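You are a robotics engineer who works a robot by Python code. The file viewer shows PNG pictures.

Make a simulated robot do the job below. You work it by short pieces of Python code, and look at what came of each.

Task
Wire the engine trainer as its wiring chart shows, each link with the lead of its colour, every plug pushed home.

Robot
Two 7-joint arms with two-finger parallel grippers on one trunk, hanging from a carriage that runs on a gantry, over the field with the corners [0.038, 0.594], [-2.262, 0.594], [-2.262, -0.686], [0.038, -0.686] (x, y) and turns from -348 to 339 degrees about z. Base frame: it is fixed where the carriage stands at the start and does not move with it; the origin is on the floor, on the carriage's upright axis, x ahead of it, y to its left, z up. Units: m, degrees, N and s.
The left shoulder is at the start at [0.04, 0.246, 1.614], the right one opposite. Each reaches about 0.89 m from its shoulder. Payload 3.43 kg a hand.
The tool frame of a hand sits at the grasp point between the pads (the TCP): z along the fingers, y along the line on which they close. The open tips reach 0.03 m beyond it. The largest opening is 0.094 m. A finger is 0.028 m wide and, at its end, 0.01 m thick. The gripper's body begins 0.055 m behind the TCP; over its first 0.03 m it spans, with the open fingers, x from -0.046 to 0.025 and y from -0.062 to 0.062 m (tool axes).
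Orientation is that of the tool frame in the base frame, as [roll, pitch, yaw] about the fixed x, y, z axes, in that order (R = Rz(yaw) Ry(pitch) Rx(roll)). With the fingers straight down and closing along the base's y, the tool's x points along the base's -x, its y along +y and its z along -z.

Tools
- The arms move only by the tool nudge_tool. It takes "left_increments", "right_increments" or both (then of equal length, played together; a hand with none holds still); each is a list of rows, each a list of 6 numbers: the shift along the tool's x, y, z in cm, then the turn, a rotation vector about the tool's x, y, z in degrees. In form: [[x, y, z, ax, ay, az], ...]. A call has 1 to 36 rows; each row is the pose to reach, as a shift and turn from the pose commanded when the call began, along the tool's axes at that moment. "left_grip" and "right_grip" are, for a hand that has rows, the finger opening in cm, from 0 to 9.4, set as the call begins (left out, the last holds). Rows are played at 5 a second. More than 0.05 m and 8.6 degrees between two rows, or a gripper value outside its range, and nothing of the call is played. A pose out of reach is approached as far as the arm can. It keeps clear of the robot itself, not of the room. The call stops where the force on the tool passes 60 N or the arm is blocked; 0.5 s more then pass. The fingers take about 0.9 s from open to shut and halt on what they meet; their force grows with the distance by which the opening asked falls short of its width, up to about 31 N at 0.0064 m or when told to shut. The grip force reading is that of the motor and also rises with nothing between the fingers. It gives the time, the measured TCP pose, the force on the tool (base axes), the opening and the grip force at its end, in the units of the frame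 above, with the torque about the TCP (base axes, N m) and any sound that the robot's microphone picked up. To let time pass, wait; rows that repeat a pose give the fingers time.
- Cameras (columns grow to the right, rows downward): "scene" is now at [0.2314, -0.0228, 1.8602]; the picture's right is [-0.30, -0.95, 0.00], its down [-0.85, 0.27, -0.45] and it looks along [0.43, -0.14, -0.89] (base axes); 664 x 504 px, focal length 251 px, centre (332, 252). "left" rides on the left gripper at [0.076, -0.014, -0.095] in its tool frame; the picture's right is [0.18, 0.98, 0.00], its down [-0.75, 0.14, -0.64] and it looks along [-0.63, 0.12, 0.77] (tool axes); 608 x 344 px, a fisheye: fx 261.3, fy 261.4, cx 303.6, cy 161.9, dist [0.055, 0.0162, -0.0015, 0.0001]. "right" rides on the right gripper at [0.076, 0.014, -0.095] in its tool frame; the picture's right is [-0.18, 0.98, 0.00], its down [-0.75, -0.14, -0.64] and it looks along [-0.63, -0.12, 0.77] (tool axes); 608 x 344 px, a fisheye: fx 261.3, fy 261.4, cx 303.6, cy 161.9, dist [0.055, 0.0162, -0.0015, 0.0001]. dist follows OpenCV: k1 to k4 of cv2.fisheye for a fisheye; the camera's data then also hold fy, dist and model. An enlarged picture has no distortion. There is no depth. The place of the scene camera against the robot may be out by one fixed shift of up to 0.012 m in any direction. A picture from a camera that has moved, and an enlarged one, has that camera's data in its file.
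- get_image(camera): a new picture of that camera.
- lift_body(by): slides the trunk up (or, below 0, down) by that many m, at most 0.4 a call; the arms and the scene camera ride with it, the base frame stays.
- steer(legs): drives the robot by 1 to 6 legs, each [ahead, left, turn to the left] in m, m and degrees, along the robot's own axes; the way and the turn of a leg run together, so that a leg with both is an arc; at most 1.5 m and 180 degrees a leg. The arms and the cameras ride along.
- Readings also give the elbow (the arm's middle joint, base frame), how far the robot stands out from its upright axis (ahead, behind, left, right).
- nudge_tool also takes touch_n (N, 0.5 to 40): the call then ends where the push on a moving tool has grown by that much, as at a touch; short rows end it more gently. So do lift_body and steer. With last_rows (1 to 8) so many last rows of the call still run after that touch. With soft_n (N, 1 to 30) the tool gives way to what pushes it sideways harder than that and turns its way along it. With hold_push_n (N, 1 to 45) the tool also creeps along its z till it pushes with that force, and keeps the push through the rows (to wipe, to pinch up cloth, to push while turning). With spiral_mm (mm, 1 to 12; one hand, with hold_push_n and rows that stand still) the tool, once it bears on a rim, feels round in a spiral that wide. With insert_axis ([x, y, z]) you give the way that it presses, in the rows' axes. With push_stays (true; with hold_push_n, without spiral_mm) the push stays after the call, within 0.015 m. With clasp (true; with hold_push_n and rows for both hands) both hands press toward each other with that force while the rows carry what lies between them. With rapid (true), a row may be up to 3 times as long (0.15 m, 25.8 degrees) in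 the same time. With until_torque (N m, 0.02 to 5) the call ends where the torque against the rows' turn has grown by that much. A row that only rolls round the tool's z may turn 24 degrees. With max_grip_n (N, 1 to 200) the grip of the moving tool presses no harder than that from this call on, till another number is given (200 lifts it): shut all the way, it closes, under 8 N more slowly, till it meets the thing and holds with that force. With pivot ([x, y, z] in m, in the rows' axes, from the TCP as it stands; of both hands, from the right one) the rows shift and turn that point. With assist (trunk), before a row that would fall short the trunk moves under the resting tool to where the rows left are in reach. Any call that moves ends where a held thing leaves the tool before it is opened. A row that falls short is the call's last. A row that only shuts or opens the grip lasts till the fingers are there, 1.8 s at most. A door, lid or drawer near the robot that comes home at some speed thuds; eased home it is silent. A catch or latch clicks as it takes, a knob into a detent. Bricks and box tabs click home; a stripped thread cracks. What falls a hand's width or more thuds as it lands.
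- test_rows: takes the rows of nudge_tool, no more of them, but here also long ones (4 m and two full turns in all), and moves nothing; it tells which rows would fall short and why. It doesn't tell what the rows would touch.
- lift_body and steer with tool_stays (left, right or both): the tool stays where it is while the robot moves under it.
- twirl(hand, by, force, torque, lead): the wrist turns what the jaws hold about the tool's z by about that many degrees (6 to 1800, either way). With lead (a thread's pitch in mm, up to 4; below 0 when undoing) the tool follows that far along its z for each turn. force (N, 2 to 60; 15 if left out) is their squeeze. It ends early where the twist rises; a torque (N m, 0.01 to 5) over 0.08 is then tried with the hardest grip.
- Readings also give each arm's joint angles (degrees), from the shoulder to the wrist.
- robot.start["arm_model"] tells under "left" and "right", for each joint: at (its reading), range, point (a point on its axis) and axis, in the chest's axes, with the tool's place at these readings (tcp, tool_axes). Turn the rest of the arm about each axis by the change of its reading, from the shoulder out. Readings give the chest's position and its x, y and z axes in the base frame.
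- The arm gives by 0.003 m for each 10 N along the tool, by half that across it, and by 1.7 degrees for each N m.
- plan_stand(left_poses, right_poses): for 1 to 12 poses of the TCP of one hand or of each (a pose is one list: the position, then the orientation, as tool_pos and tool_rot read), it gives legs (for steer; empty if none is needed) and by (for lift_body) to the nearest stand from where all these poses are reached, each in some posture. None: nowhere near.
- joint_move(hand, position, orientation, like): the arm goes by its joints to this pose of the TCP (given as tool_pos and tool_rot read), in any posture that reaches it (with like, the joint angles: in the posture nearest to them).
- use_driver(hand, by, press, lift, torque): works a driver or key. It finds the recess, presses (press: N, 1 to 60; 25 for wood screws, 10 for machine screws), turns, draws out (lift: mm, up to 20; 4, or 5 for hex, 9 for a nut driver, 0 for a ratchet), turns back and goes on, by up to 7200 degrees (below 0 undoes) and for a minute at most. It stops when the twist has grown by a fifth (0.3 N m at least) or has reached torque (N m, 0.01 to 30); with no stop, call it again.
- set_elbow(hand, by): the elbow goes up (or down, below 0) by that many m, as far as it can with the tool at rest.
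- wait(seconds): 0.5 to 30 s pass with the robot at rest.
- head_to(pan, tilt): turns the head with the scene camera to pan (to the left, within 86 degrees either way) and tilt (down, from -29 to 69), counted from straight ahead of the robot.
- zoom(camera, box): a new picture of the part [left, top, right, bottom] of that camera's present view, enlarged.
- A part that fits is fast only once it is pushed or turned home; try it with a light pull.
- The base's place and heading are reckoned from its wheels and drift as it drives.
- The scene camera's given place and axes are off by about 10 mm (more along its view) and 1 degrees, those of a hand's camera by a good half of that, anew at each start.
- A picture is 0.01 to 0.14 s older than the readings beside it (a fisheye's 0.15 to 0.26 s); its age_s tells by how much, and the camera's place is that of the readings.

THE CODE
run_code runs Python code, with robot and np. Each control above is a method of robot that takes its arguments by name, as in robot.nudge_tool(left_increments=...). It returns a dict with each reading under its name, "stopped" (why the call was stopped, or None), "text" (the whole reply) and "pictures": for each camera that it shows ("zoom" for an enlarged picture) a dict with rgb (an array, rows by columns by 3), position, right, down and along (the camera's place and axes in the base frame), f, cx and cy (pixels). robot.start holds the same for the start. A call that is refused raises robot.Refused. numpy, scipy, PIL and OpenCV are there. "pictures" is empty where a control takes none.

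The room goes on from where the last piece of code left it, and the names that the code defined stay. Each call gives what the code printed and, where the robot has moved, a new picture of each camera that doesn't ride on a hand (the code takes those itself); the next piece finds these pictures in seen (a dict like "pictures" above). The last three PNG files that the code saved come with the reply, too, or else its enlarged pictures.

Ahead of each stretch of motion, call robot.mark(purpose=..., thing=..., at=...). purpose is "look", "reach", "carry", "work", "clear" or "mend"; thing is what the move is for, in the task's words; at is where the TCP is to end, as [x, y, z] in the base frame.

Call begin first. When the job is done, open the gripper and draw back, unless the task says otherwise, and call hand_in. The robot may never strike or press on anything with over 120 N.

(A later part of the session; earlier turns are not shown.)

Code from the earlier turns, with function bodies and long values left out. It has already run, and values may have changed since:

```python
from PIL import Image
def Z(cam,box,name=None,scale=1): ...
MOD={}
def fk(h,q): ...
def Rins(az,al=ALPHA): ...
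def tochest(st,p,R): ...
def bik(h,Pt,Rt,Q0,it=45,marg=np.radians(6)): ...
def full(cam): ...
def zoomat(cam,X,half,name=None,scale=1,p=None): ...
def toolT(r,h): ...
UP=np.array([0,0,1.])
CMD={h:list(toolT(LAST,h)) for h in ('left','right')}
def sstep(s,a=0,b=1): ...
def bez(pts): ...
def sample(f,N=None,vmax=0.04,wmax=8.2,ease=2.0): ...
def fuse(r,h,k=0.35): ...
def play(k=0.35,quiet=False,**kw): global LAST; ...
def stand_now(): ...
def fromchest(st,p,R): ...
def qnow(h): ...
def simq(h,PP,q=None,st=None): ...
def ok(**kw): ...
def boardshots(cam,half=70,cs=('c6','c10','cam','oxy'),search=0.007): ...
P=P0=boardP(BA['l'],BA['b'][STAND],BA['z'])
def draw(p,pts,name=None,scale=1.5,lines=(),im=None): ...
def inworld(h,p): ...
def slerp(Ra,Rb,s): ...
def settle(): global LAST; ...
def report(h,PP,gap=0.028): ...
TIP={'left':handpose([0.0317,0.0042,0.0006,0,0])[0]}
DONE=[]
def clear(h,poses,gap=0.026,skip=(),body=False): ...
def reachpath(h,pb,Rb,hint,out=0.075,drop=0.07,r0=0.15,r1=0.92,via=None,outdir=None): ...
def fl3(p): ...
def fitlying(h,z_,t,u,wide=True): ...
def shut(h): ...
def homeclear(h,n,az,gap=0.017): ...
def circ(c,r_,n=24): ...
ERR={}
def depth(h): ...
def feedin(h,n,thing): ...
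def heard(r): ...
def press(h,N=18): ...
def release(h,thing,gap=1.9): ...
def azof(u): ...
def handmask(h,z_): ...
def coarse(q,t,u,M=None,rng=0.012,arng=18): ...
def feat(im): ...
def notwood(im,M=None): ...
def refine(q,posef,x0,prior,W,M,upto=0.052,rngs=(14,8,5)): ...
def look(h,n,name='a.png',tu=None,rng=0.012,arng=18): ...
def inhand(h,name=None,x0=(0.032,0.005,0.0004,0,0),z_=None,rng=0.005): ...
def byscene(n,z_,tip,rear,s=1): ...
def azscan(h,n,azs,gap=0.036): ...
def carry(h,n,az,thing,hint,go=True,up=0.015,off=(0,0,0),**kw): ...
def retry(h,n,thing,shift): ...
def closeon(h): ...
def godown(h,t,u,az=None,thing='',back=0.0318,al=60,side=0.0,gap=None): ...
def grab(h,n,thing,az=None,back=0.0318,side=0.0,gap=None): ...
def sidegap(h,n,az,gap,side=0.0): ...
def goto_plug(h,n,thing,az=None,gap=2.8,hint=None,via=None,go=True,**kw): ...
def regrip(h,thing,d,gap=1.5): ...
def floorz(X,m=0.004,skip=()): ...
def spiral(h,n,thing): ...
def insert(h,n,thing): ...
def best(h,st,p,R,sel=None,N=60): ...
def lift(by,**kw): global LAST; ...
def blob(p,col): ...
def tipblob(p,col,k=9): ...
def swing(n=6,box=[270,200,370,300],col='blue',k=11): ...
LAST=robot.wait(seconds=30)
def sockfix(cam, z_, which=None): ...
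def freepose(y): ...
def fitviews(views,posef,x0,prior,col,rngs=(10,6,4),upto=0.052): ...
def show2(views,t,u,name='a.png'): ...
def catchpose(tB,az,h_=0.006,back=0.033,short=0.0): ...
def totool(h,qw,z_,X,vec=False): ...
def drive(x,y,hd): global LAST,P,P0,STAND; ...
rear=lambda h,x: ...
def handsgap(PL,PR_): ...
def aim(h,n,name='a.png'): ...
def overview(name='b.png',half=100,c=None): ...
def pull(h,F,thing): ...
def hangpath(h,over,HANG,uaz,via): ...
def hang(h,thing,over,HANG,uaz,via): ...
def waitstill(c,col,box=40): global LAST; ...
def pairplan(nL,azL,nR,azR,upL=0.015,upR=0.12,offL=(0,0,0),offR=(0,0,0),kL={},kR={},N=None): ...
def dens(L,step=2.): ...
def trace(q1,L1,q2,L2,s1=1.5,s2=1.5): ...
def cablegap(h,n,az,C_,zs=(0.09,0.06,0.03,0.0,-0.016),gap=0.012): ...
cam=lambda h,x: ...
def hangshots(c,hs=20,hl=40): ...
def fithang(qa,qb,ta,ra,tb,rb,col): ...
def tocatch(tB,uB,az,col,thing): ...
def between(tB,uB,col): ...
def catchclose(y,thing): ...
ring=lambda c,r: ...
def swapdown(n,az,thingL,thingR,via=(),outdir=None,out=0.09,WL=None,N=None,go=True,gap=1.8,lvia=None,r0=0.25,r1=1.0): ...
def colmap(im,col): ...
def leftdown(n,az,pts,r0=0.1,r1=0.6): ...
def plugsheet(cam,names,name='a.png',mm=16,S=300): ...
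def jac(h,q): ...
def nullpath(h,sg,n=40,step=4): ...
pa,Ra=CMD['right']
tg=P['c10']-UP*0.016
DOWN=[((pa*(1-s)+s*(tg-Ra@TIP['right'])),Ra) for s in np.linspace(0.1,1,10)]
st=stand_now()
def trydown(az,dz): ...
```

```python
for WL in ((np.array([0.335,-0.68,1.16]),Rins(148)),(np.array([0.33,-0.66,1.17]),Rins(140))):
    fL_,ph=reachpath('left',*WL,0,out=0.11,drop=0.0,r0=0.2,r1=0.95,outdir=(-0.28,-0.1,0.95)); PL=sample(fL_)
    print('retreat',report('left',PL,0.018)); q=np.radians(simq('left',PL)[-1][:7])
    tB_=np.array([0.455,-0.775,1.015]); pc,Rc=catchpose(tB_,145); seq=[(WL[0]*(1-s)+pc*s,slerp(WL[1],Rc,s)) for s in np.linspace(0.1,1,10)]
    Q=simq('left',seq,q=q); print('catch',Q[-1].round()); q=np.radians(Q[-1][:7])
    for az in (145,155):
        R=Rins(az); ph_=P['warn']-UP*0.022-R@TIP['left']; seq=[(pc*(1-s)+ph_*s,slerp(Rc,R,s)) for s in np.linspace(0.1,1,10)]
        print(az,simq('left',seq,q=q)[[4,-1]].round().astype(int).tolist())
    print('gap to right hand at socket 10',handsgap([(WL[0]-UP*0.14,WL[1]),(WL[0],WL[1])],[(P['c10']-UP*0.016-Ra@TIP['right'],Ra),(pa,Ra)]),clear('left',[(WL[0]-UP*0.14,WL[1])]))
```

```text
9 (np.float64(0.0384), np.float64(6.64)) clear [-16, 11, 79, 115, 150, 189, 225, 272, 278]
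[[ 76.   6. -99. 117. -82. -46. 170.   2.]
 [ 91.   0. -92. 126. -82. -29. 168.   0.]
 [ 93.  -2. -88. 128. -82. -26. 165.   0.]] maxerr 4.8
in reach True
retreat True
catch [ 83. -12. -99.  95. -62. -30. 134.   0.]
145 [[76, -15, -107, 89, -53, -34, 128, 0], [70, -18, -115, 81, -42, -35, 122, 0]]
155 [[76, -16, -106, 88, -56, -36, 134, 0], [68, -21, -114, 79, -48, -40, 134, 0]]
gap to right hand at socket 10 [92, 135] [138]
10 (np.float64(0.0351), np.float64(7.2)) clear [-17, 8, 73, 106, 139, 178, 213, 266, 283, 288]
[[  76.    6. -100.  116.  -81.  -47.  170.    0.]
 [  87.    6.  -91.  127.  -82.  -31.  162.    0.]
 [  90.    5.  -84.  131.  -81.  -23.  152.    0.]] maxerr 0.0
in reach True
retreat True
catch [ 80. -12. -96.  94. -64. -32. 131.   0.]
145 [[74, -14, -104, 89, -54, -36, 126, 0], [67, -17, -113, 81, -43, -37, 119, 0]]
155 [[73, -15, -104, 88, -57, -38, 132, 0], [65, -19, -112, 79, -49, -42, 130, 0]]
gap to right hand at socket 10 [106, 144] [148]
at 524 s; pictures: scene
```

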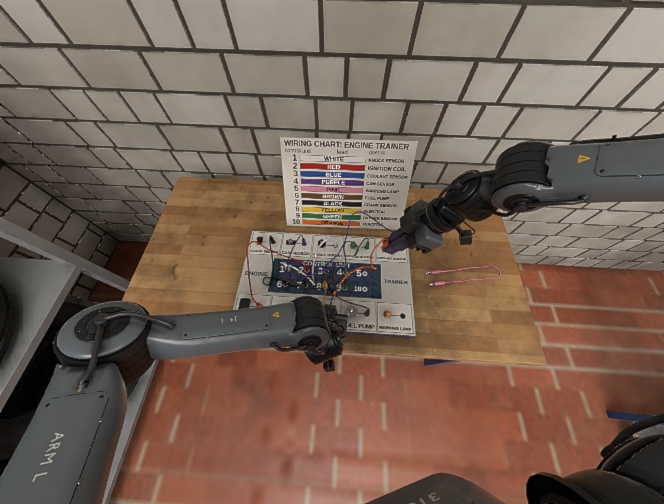

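```python
WAITL=(np.array([0.33,-0.66,1.175]),Rins(140))
fL_,ph=reachpath('left',*WAITL,0,out=0.11,drop=0.0,r0=0.2,r1=0.95,outdir=(-0.28,-0.1,0.95)); PL=sample(fL_,11)
pa,Ra=CMD['right']; Rb=Rins(268); pb=P['c10']+UP*0.168-Rb@TIP['right']
PR_=[(pa+(pb-pa)*sstep(s,0.3,1),slerp(Ra,Rb,sstep(s,0.3,1))) for s in np.linspace(1/11,1,11)]
print(handsgap(PL,PR_)); o=ok(left=PL,right=PR_); print(o)
if o:
    release('left','orange plug, throttle socket',1.7)
    robot.mark(purpose='clear',thing='orange plug, throttle socket',at=fl3(WAITL[0]))
    r=play(left=PL,right=PR_); settle(); print(heard(r)); overview('b.png',70,c=(0.5,-0.66,0.92))
    plugsheet('right',['thr','fuel','c9'],'a.png',S=400)
```

```text
[170, 163, 155, 150, 149, 136, 125, 123, 112, 102, 99]
True
released 0.0175 [0.6, -0.1, 0.5] []
t 528.0 stop None left pos [0.3293, -0.6624, 1.1743] F [-0.7, -0.1, -0.1] gap 0.0175 0.1 q [101, 5, -91, 132, -70, -19, 155] chest z 1.3819
  > left joints allow a turn about the tool's z of: [330.0, -20.0]
  > right joints allow a turn about the tool's z of: [90.0, -260.0]
  off mm [-0.7 -2.4 -0.7] deg 0.26
t 528.0 stop None right pos [0.5082, -0.7112, 1.1081] F [-0.5, 0.1, -0.3] gap 0.0101 31.0 q [-46, 127, 24, 127, -22, 7, 86] chest z 1.3819
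  > left joints allow a turn about the tool's z of: [330.0, -20.0]
  > right joints allow a turn about the tool's z of: [90.0, -260.0]
  off mm [0.4 1.6 0. ] deg 0.22
[]
at 529 s; pictures: scene, b.png, a.png
```

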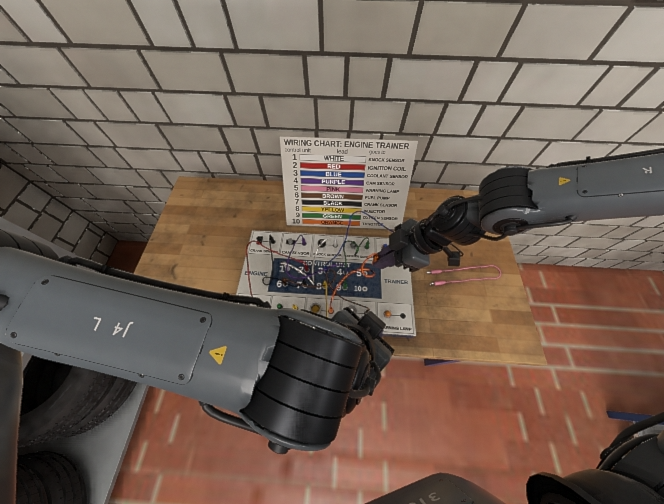

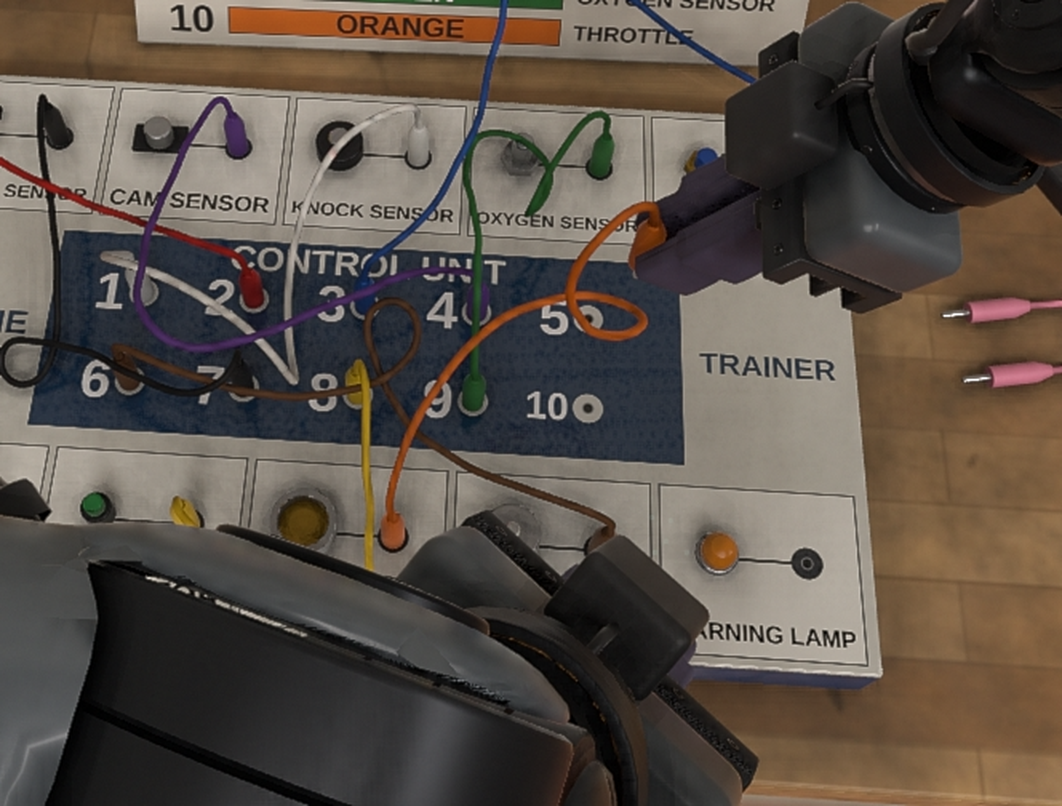

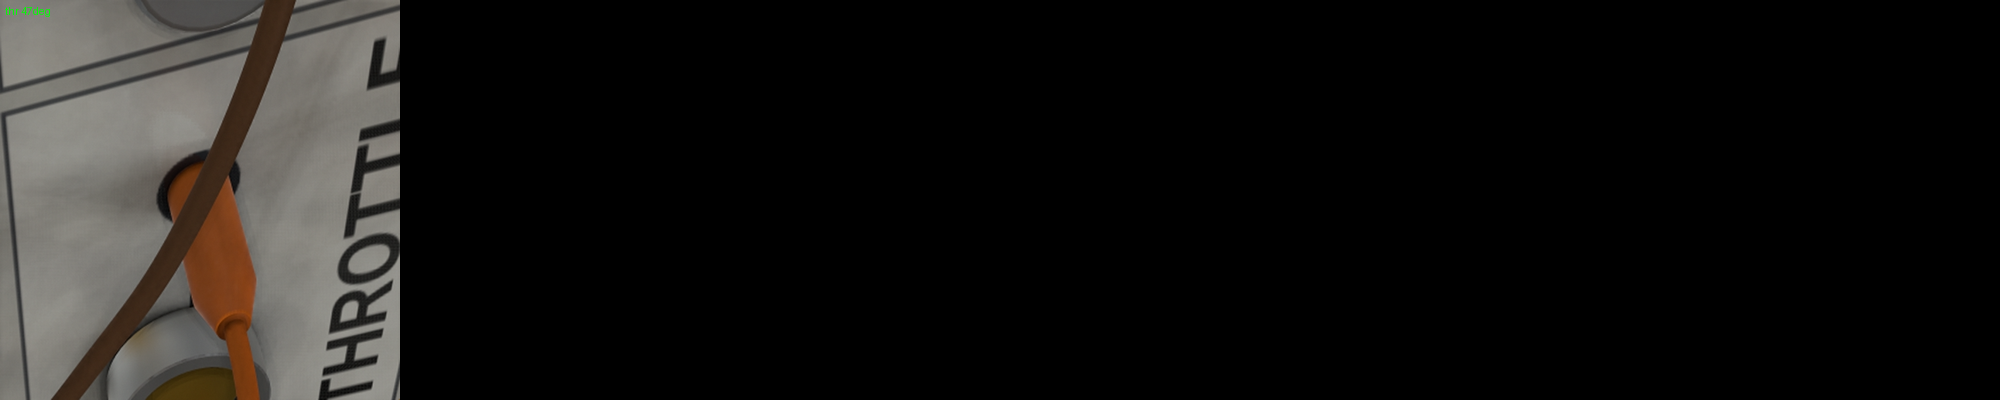

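```python
pL=full('left'); c=np.array([0.50,-0.66,1.02])
zL=zoomat('left',c,110,'a.png',1.5,p=pL); zS=zoomat('scene',c,50,'b.png',1.5); pR=full('right'); Image.fromarray(pR['rgb']).resize((1216,688),Image.LANCZOS).save('c.png')
qL,qS=inworld('left',zL),sockfix('scene',zS)
```

```text
no fix for scene
at 529 s; pictures: a.png, b.png, c.png
```

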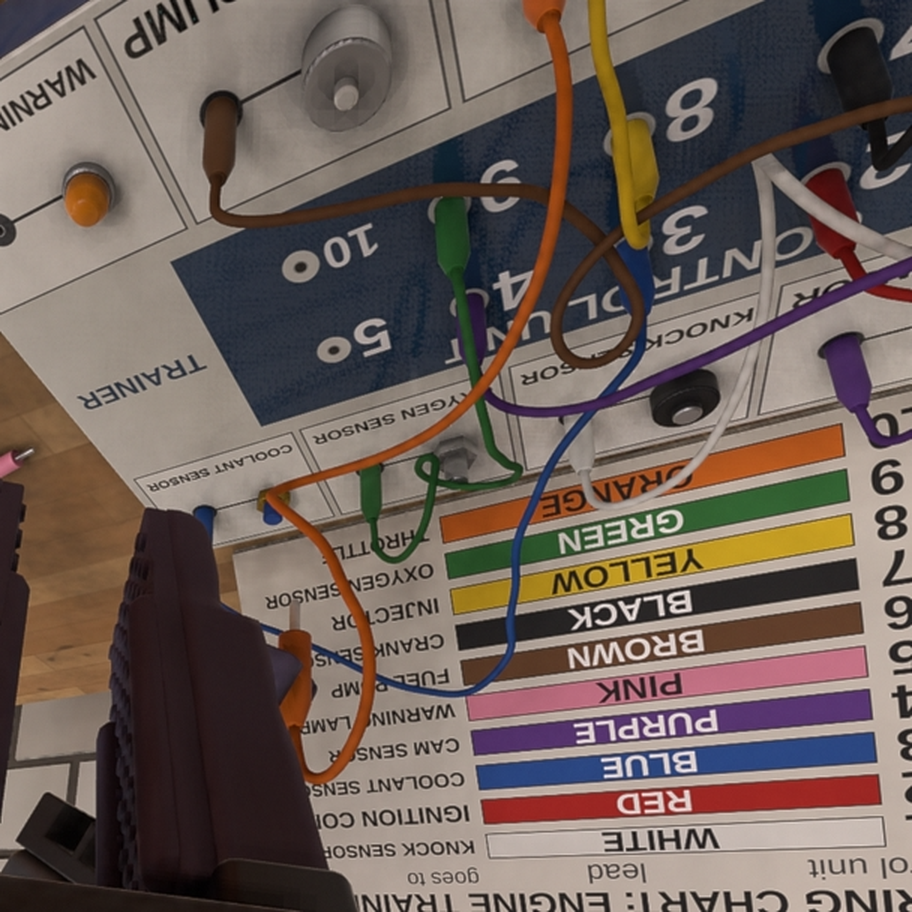

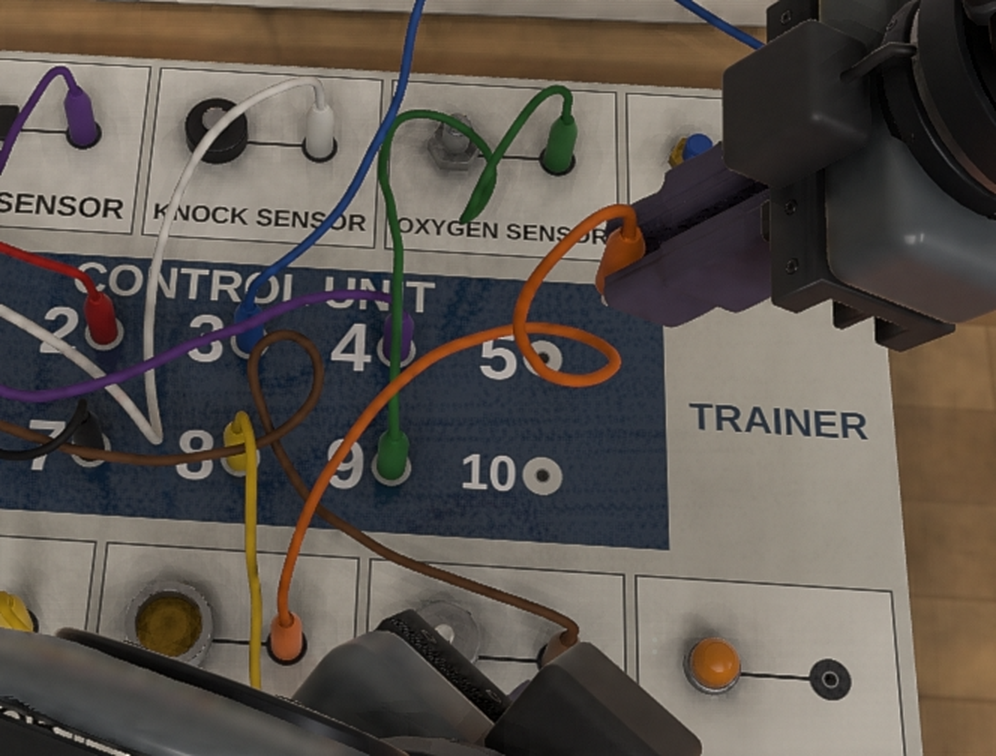

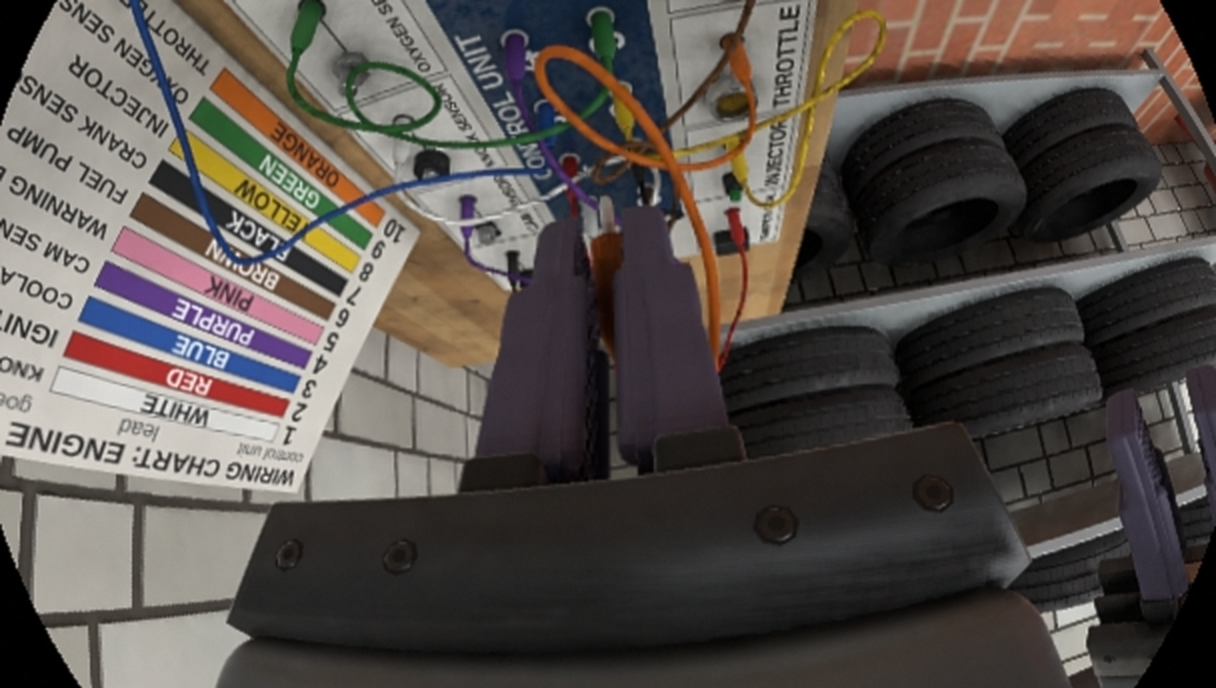

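```python
boardshots('scene',55,cs=('c10','warn','thr')); qS=sockfix('scene',zS)
O=trace(qL,[(552,30),(561,90),(559,180),(547,250),(522,325),(485,385),(440,425),(380,457),(320,478),(280,490),(270,494),(285,508),(320,545),(348,595),(366,650),(369,695),(356,740),(335,772),(315,778),(302,755),(295,730)],
  qS,[(285,620),(290,570),(305,510),(340,452),(385,395),(430,360),(480,338),(530,329),(580,336),(608,352),(615,362),(603,377),(570,383),(535,365),(519,330),(528,285),(560,243),(600,215),(622,209),(631,218),(631,232)])
print(((O-P['c10'])[::6]*1e3).round().astype(int).tolist())
qR=inworld('right',pR['pictures']['right'] if 'pictures' in pR else pR)
draw(qR,O[::3],'a.png',2)
```

```text
scene {'cam': [1.9, -1.5], 'c10': [1.7, -1.3], 'warn': [1.5, -1.3]}
[[-77, 101, 41], [-79, 101, 55], [-84, 101, 72], [-88, 100, 87], [-92, 100, 101], [-93, 99, 111], [-96, 98, 123], [-88, 98, 118], [-77, 98, 107], [-68, 97, 105], [-59, 95, 103], [-51, 93, 102], [-47, 90, 105], [-44, 88, 109], [-38, 85, 111], [-30, 80, 110], [-24, 76, 112], [-16, 71, 110], [-8, 65, 107], [-2, 59, 106], [6, 52, 103], [10, 44, 101], [16, 36, 99], [18, 27, 99], [21, 18, 97], [21, 10, 98], [19, 1, 101], [15, -6, 105], [6, -12, 113], [-5, -8, 122], [-15, 3, 139], [-20, 11, 152], [-21, 17, 162], [-23, 22, 173], [-22, 25, 181], [-22, 28, 190], [-18, 29, 196], [-9, 27, 194], [-9, 28, 203], [-14, 30, 214], [-19, 30, 224], [-21, 29, 233], [-16, 25, 237], [-11, 21, 239], [-8, 16, 242], [-2, 9, 240], [5, 3, 229], [9, -1, 218]]
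at 529 s; pictures: a.png
```

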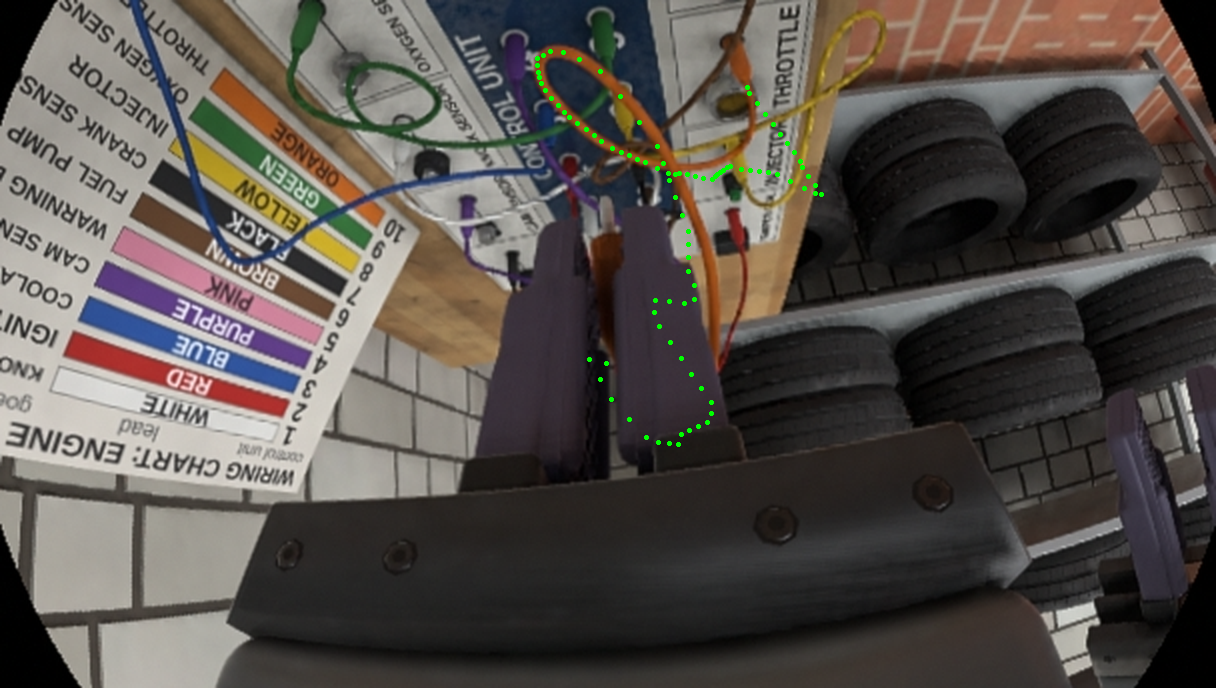

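```python
st=stand_now(); pa,Ra=CMD['right']; q=qnow('right')
for dz in np.linspace(-0.02,-0.14,7): Q=simq('right',[(pa,Ra)],q=q,st=(st[0],st[1],st[2],st[3]+dz))[0]; q=np.radians(Q[:7])
print(Q.round())
def rightdown(n,az,via,up=0.018):
    pa,Ra=CMD['right']; ta=pa+Ra@TIP['right']; tg=P[n]+UP*up; Rb=Rins(az); B_=bez([ta]+[tg+np.array(v) for v in via]+[tg])
    def f(s): R=slerp(Ra,Rb,sstep(s,0,0.6)); return B_(s)-R@TIP['right'],R
    return sample(f,vmax=0.022,ease=3)
VIA=[(0,-0.085,0.14),(0,-0.10,0.03),(0,-0.045,0.0)]
PP=rightdown('c10',260,VIA); print(((np.array([p+R@TIP['right'] for p,R in PP])-P['c10'])*1e3).round().astype(int).tolist(),clear('right',PP,0.012))
print(simq('right',PP+[(PP[-1][0]-UP*0.04,PP[-1][1])],q=q,st=(st[0],st[1],st[2],st[3]-0.14))[[3,6,9,-2,-1]].round())
```

```text
[-24. 125.  27. 129. -35.  23.  96.   0.]
[[0, -3, 168], [0, -13, 165], [0, -29, 159], [0, -46, 147], [0, -59, 130], [0, -68, 111], [0, -71, 91], [0, -69, 70], [0, -62, 51], [0, -48, 35], [0, -31, 24], [0, -14, 19], [0, -3, 18], [0, 0, 18]] [185, 183, 176, 164, 148, 129, 108, 88, 68, 52, 42, 37, 36, 36]
[[-18. 117.  19. 131. -40.  22.  89.   0.]
 [-19. 111.  12. 133. -40.  13.  85.   0.]
 [-37. 116.  17. 131. -29.   4.  87.   0.]
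 [-49. 126.  25. 129. -23.  -1.  93.   0.]
 [-56. 128.  25. 126. -18.  -4.  90.   0.]]
at 529 s; pictures: none, as the robot has not moved
```

```python
robot.mark(purpose='carry',thing='orange lead to socket 10',at=fl3(PP[-1][0]))
r=lift(-0.14,tool_stays='right')
if not r['stopped']:
    PP=rightdown('c10',260,VIA)
    if report('right',PP,0.012):
        print(handsgap([CMD['left']]*len(PP),PP))
        r=play(right=PP); settle(); print(aim('right','c10'))
        zoomat('left',P['c10']+UP*0.03,90,'b.png',1.4)
```

```text
left off [-1.2 -2.5 -0.2]
right off [ 1.2 -0.5  1.1]
stop None chest 1.2439 []
14 (np.float64(0.0208), np.float64(1.64)) clear [186, 184, 177, 165, 148, 129, 109, 88, 69, 52, 42, 37, 36, 36]
[[-17. 114.  16. 132. -41.  19.  87.   0.]
 [-38. 117.  17. 131. -29.   3.  86.   0.]
 [-49. 126.  25. 129. -23.  -1.  93.   0.]] maxerr 0.0
in reach True
[129, 133, 139, 144, 147, 148, 150, 144, 133, 121, 108, 98, 93, 91]
t 534.3 stop None right pos [0.5051, -0.7111, 0.9581] F [0.8, 0.3, -0.4] gap 0.0101 30.8 q [-49, 127, 25, 128, -23, -1, 93] chest z 1.2439
  > right joints allow a turn about the tool's z of: [80.0, -270.0]
  off mm [0.4 1.2 0. ] deg 0.54
in hand [31.8  4.5 -0.4] score 1.68
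seen ['c5'] pose fix [ 1.4 -1.3 -0.1] [-0.01 -0.   -0.01] 0.22 tip-socket [ 1.1 -1.1 17.6]
False
at 535 s; pictures: scene, a.png, b.png
```

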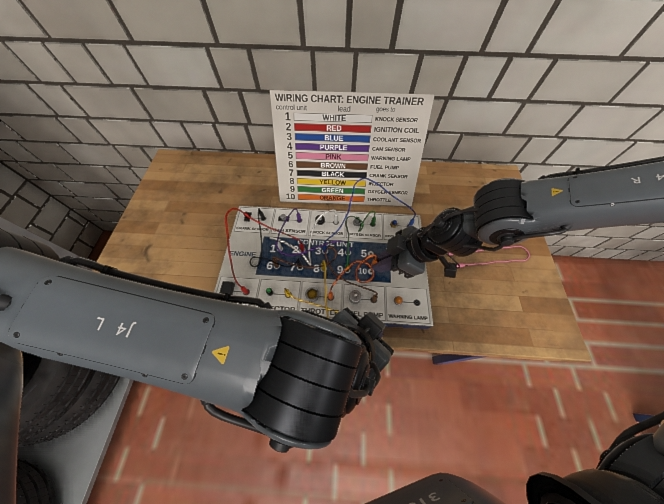

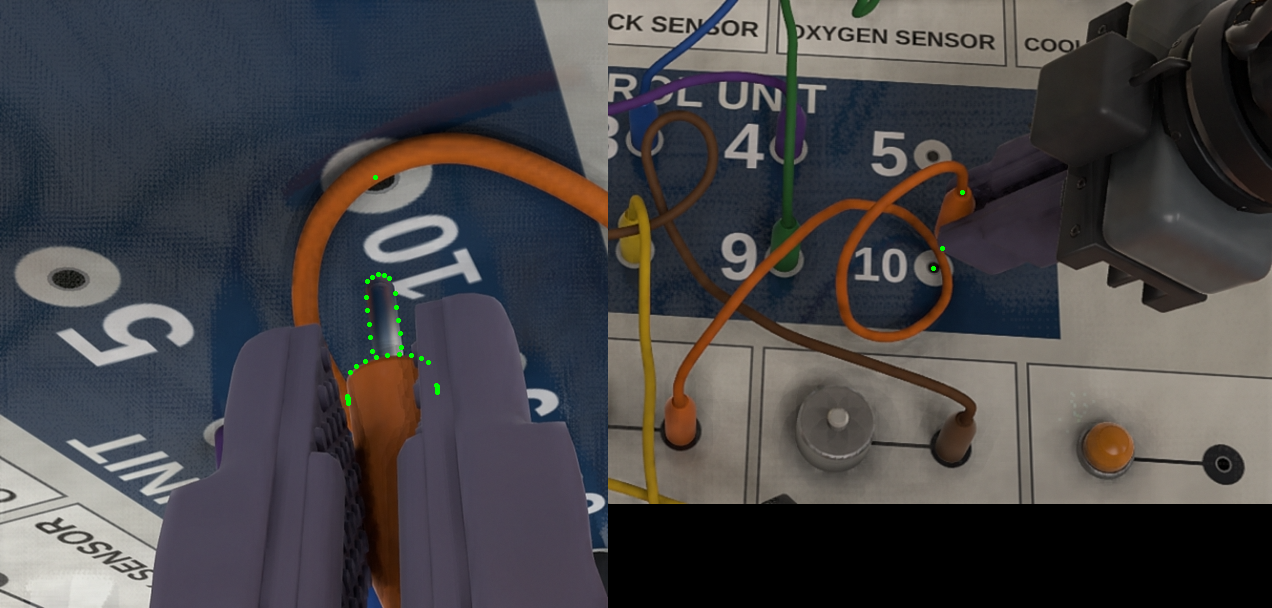

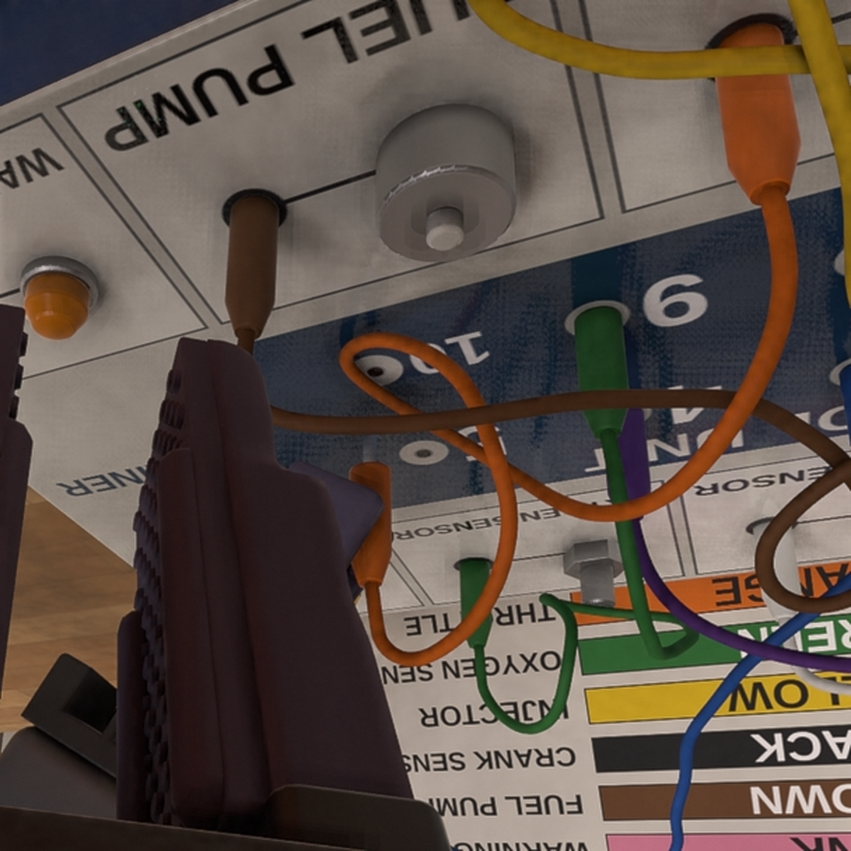

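```python
h='right'; p0,R0=CMD[h]; Z0=p0-ERR[h]   # TCP place with the pin's tip at the socket's mouth
B_=bez([p0,Z0+[0.002,-0.026,0.018],Z0+[0.002,-0.026,0.008],Z0+[0.002,-0.025,0.002]])
PP=sample(lambda s:(B_(s),R0),vmax=0.012,ease=2); print(len(PP),ok(right=PP))
robot.mark(purpose='mend',thing='orange lead, loop off socket 10',at=fl3(PP[-1][0]))
r=play(right=PP,k=0.5); settle()
a=Z(h,[222,25,372,175]); b=zoomat('scene',P['c10']+UP*0.01,30); c=zoomat('left',P['c10']+UP*0.01,45)
im=Image.new('RGB',(1880,608)); im.paste(Image.fromarray(a['rgb']),(0,0)); im.paste(Image.fromarray(b['rgb']),(608,0)); im.paste(Image.fromarray(c['rgb']),(1272,0)); im.save('a.png')
```

```text
5 True
t 536.1 stop None right pos [0.505, -0.7376, 0.942] F [0.9, 0.6, 0.4] gap 0.0101 31.2 q [-49, 123, 21, 128, -23, -1, 88] chest z 1.2439
  > right joints allow a turn about the tool's z of: [80.0, -260.0]
  off mm [-0.8 -1.8 -0.5] deg 0.35
at 537 s; pictures: scene, a.png
```

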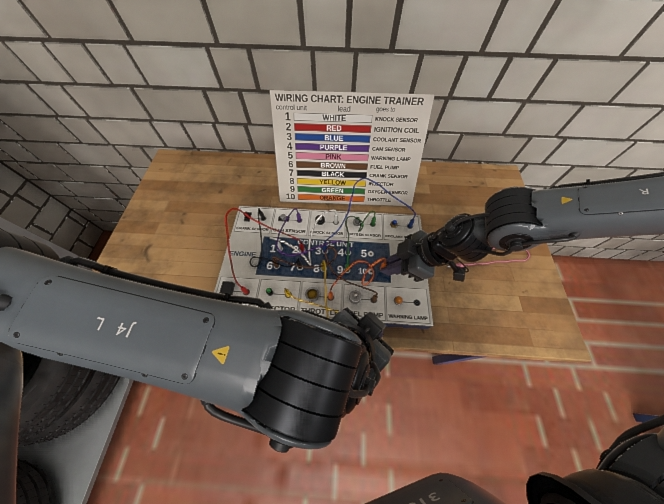

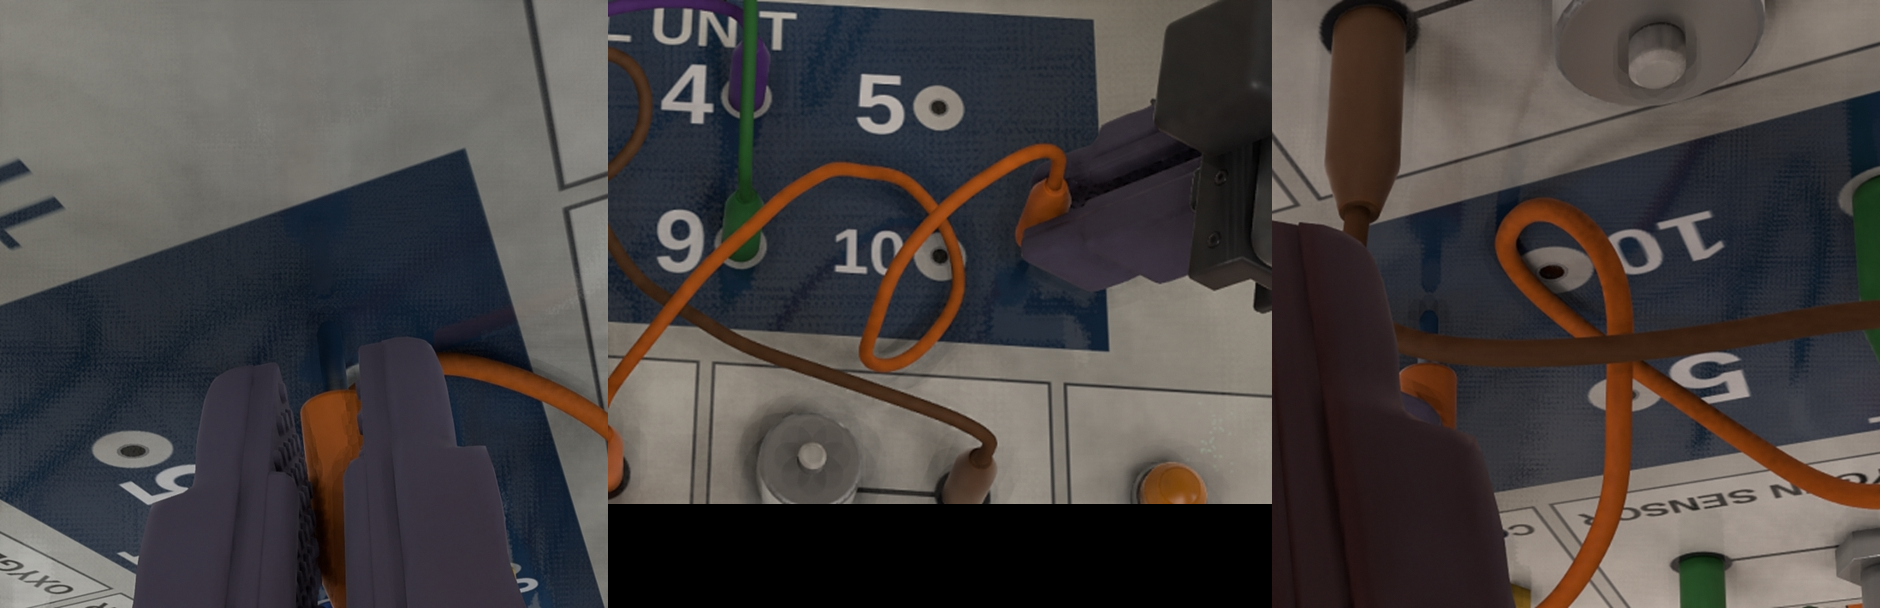

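```python
p0,R0=CMD[h]; zz=p0[2]-Z0[2]
W_=[(0.001,-0.019,zz),(-0.001,-0.008,zz),(-0.003,0.004,zz),(-0.004,0.016,zz),(-0.004,0.025,zz),(-0.004,0.028,zz),(-0.004,0.026,zz+0.001),(-0.003,0.018,0.005),(-0.0015,0.008,0.009),(0,0.002,0.011),(0,0,0.011)]
PP=[(Z0+np.array(w),R0) for w in W_]; print(ok(right=PP))
robot.mark(purpose='mend',thing='orange lead, loop off socket 10',at=fl3(PP[-1][0]))
r=play(right=PP,k=0.5); settle(); print(aim(h,'c10'))
zoomat('left',P['c10']+UP*0.02,60,'b.png',1.2)
```

```text
True
t 539.3 stop None right pos [0.5037, -0.7103, 0.952] F [0.5, -0.1, -0.1] gap 0.0101 30.8 q [-50, 127, 25, 128, -22, -1, 93] chest z 1.2439
  > right joints allow a turn about the tool's z of: [80.0, -270.0]
  off mm [-0.1  0.5  0.5] deg 0.17
in hand [31.9  4.5 -0.4] score 1.75
seen ['c10', 'c5'] pose fix [ 1.3 -0.7  0.1] [-0.   -0.08  0.06] 0.27 tip-socket [-0.1  0.9 11.3]
True
at 540 s; pictures: scene, a.png, b.png
```

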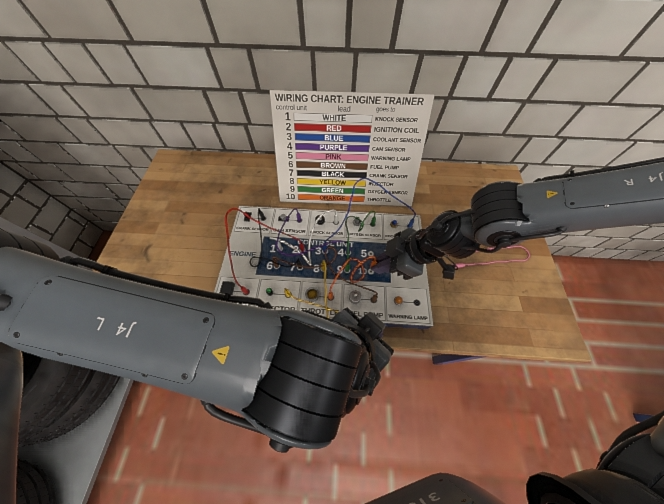

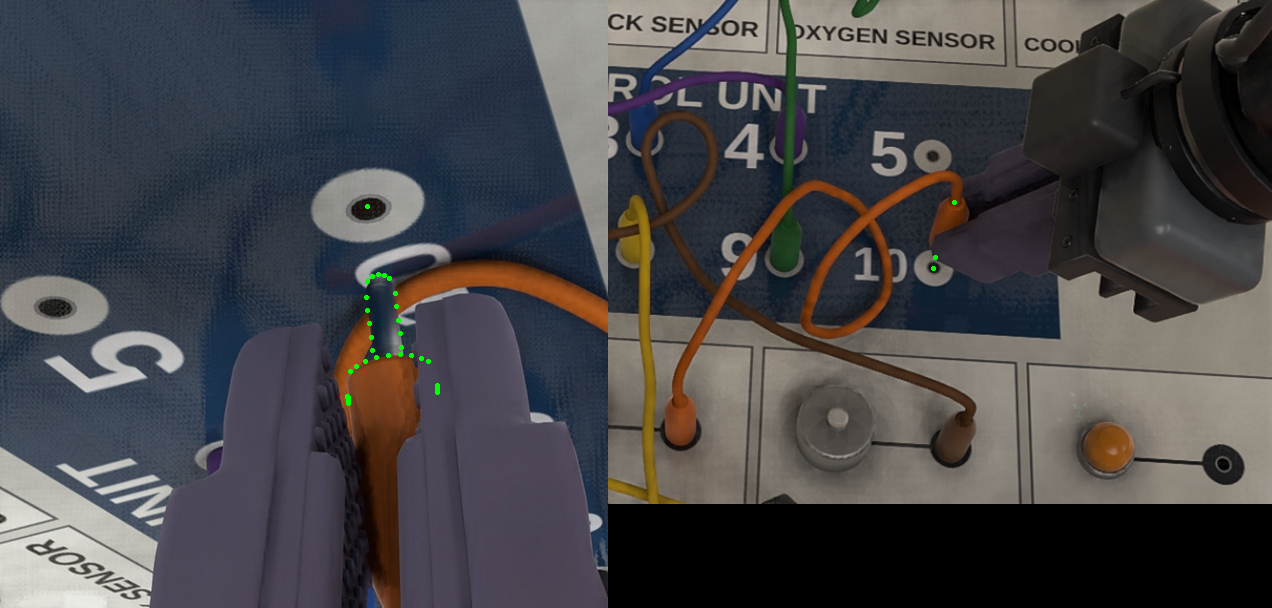

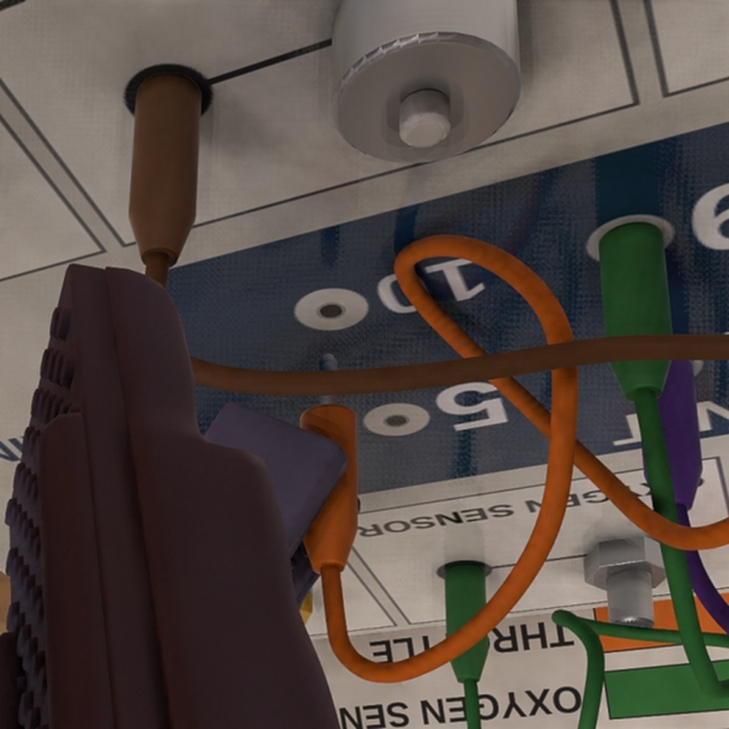

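```python
print(insert('right','c10','orange plug, socket 10')); settle(); print(round(depth('right'),2),LAST['right_mean force'])
a=Z('right',[280,85,325,130]); c=zoomat('left',P['c10']+UP*0.01,25)
im=Image.new('RGB',(1216,608)); im.paste(Image.fromarray(a['rgb']),(0,0)); im.paste(Image.fromarray(c['rgb']),(608,0)); im.save('a.png')
plugsheet('left',[n for n in DONE if n not in('c10',)],'b.png')
```

```text
fed 6.6 stop False F [-0.2, 1.7, 3.3]
pressed 15.5 F [-4.2, -0.8, 19.5] ['heard: snap'] None
pulled: depth 15.2 F [1.2, 3.5, -3.9] []
True
16.51 [0.13, 3.46, -5.16]
at 545 s; pictures: scene, a.png, b.png
```

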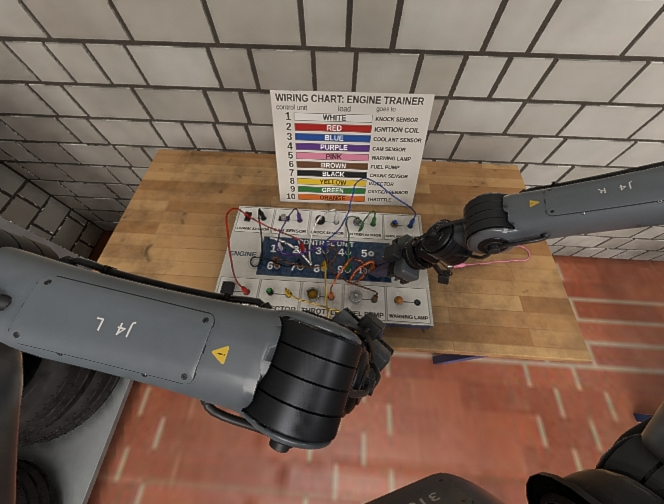

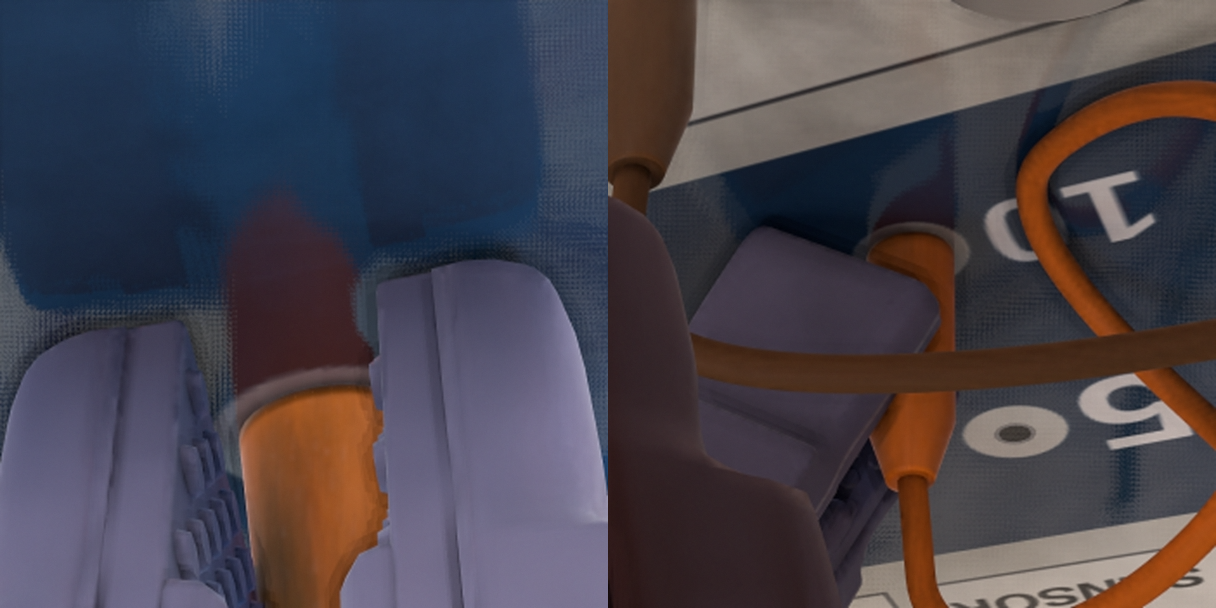

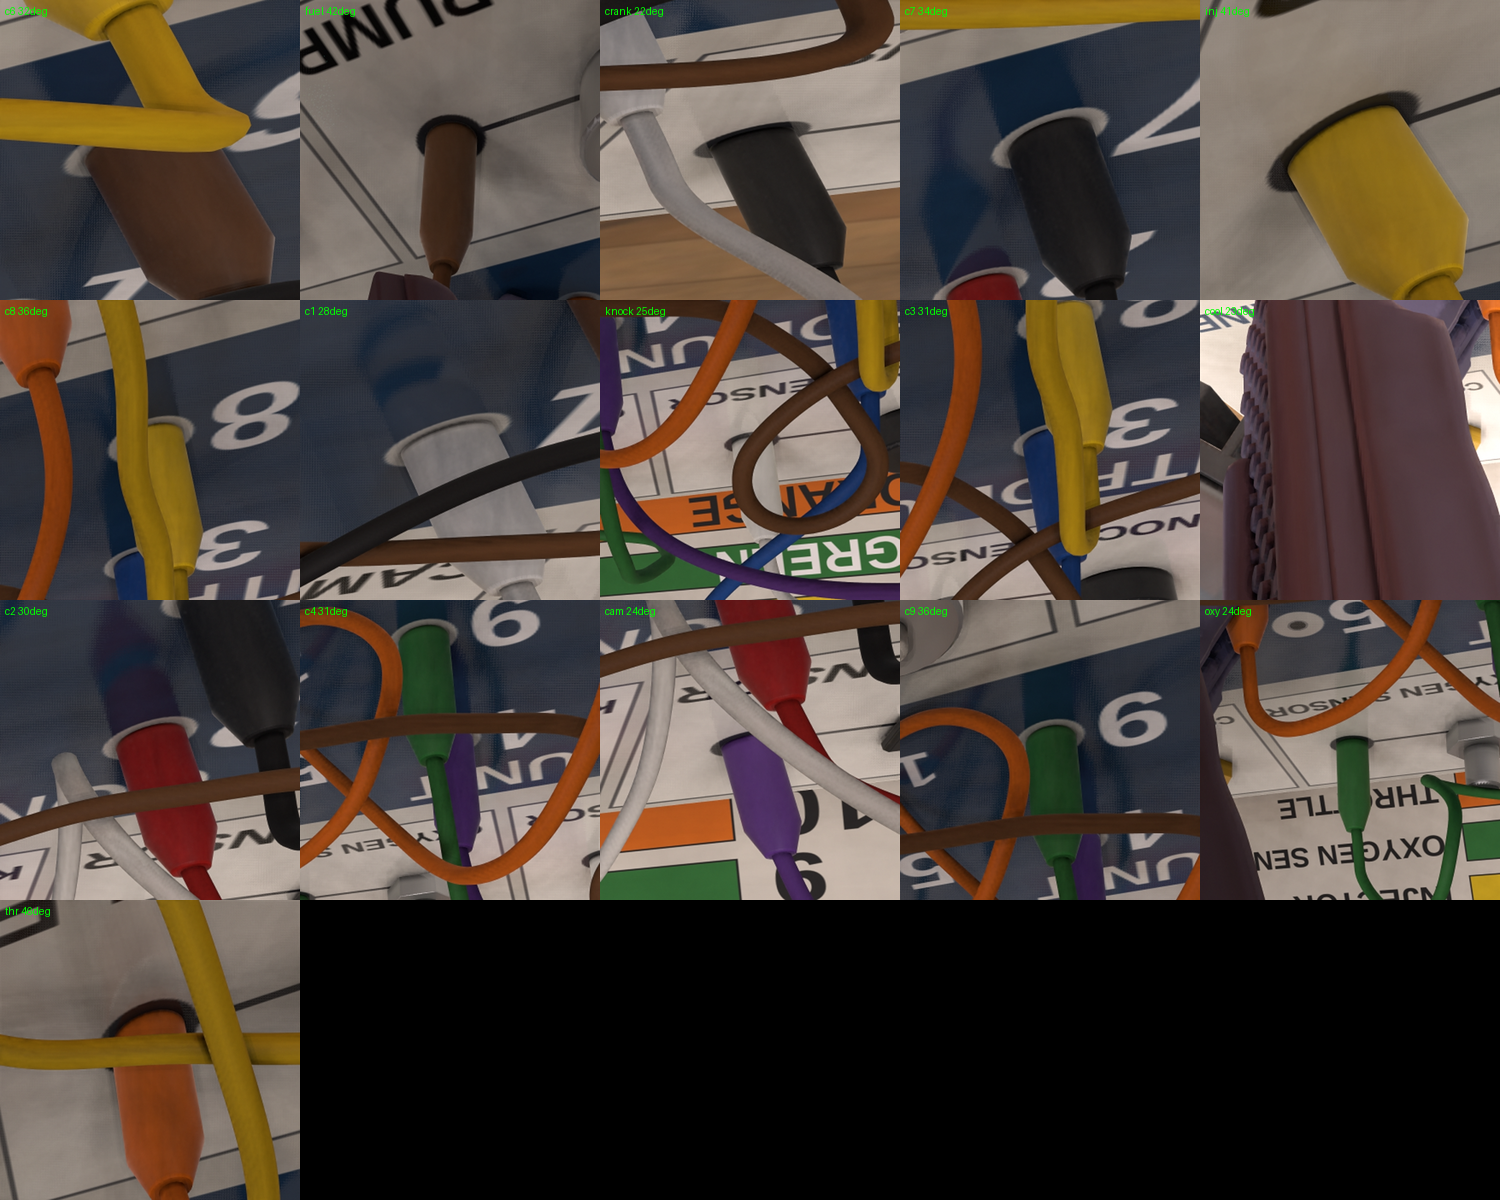

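```python
h='right'
def load(r,h,n):
    F=np.array(r.get(h+'_mean force') or r[h+'_wrist_force']); M=np.array(r[h+'_torque']); arm=(P[n]-UP*0.008)-toolT(r,h)[0]
    return F.round(1).tolist(),(M-np.cross(arm,F)).round(3).tolist()
print(load(LAST,h,'c10'),LAST['right_torque'])
robot.mark(purpose='work',thing='orange plug, socket 10, light pull',at=fl3(CMD[h][0]))
d0=depth(h)
for i in range(3):
    p0,R0=CMD[h]; F=np.array(LAST['right_mean force']); sh=np.clip(F*0.00035,-0.0012,0.0012); sh[2]=0
    r=play(right=[(p0+sh,R0)]*4,quiet=True,k=0.0); print((sh*1e3).round(1),round(depth(h),2),load(r,h,'c10'),heard(r))
    if np.hypot(*r['right_mean force'][:2])<0.8 or r['right_mean force'][2]>-2: break
settle(); print(round(depth(h),2),load(LAST,h,'c10')); a=Z('right',[280,85,325,130],'a.png')
```

```text
([0.1, 3.5, -5.2], [-0.001, -0.002, 0.005]) [0.04, 0.02, 0.02]
[0.  1.2 0. ] 16.41 ([0.6, 1.3, -5.6], [-0.052, -0.002, -0.024]) []
[0.2 0.5 0. ] 16.31 ([1.2, -1.6, -6.4], [-0.013, 0.017, 0.012]) []
[ 0.4 -0.6  0. ] 16.21 ([-0.6, -1.0, -6.1], [-0.012, -0.009, 0.012]) []
16.21 ([-1.0, -0.6, -5.7], [0.002, 0.007, 0.002])
at 548 s; pictures: scene, a.png
```

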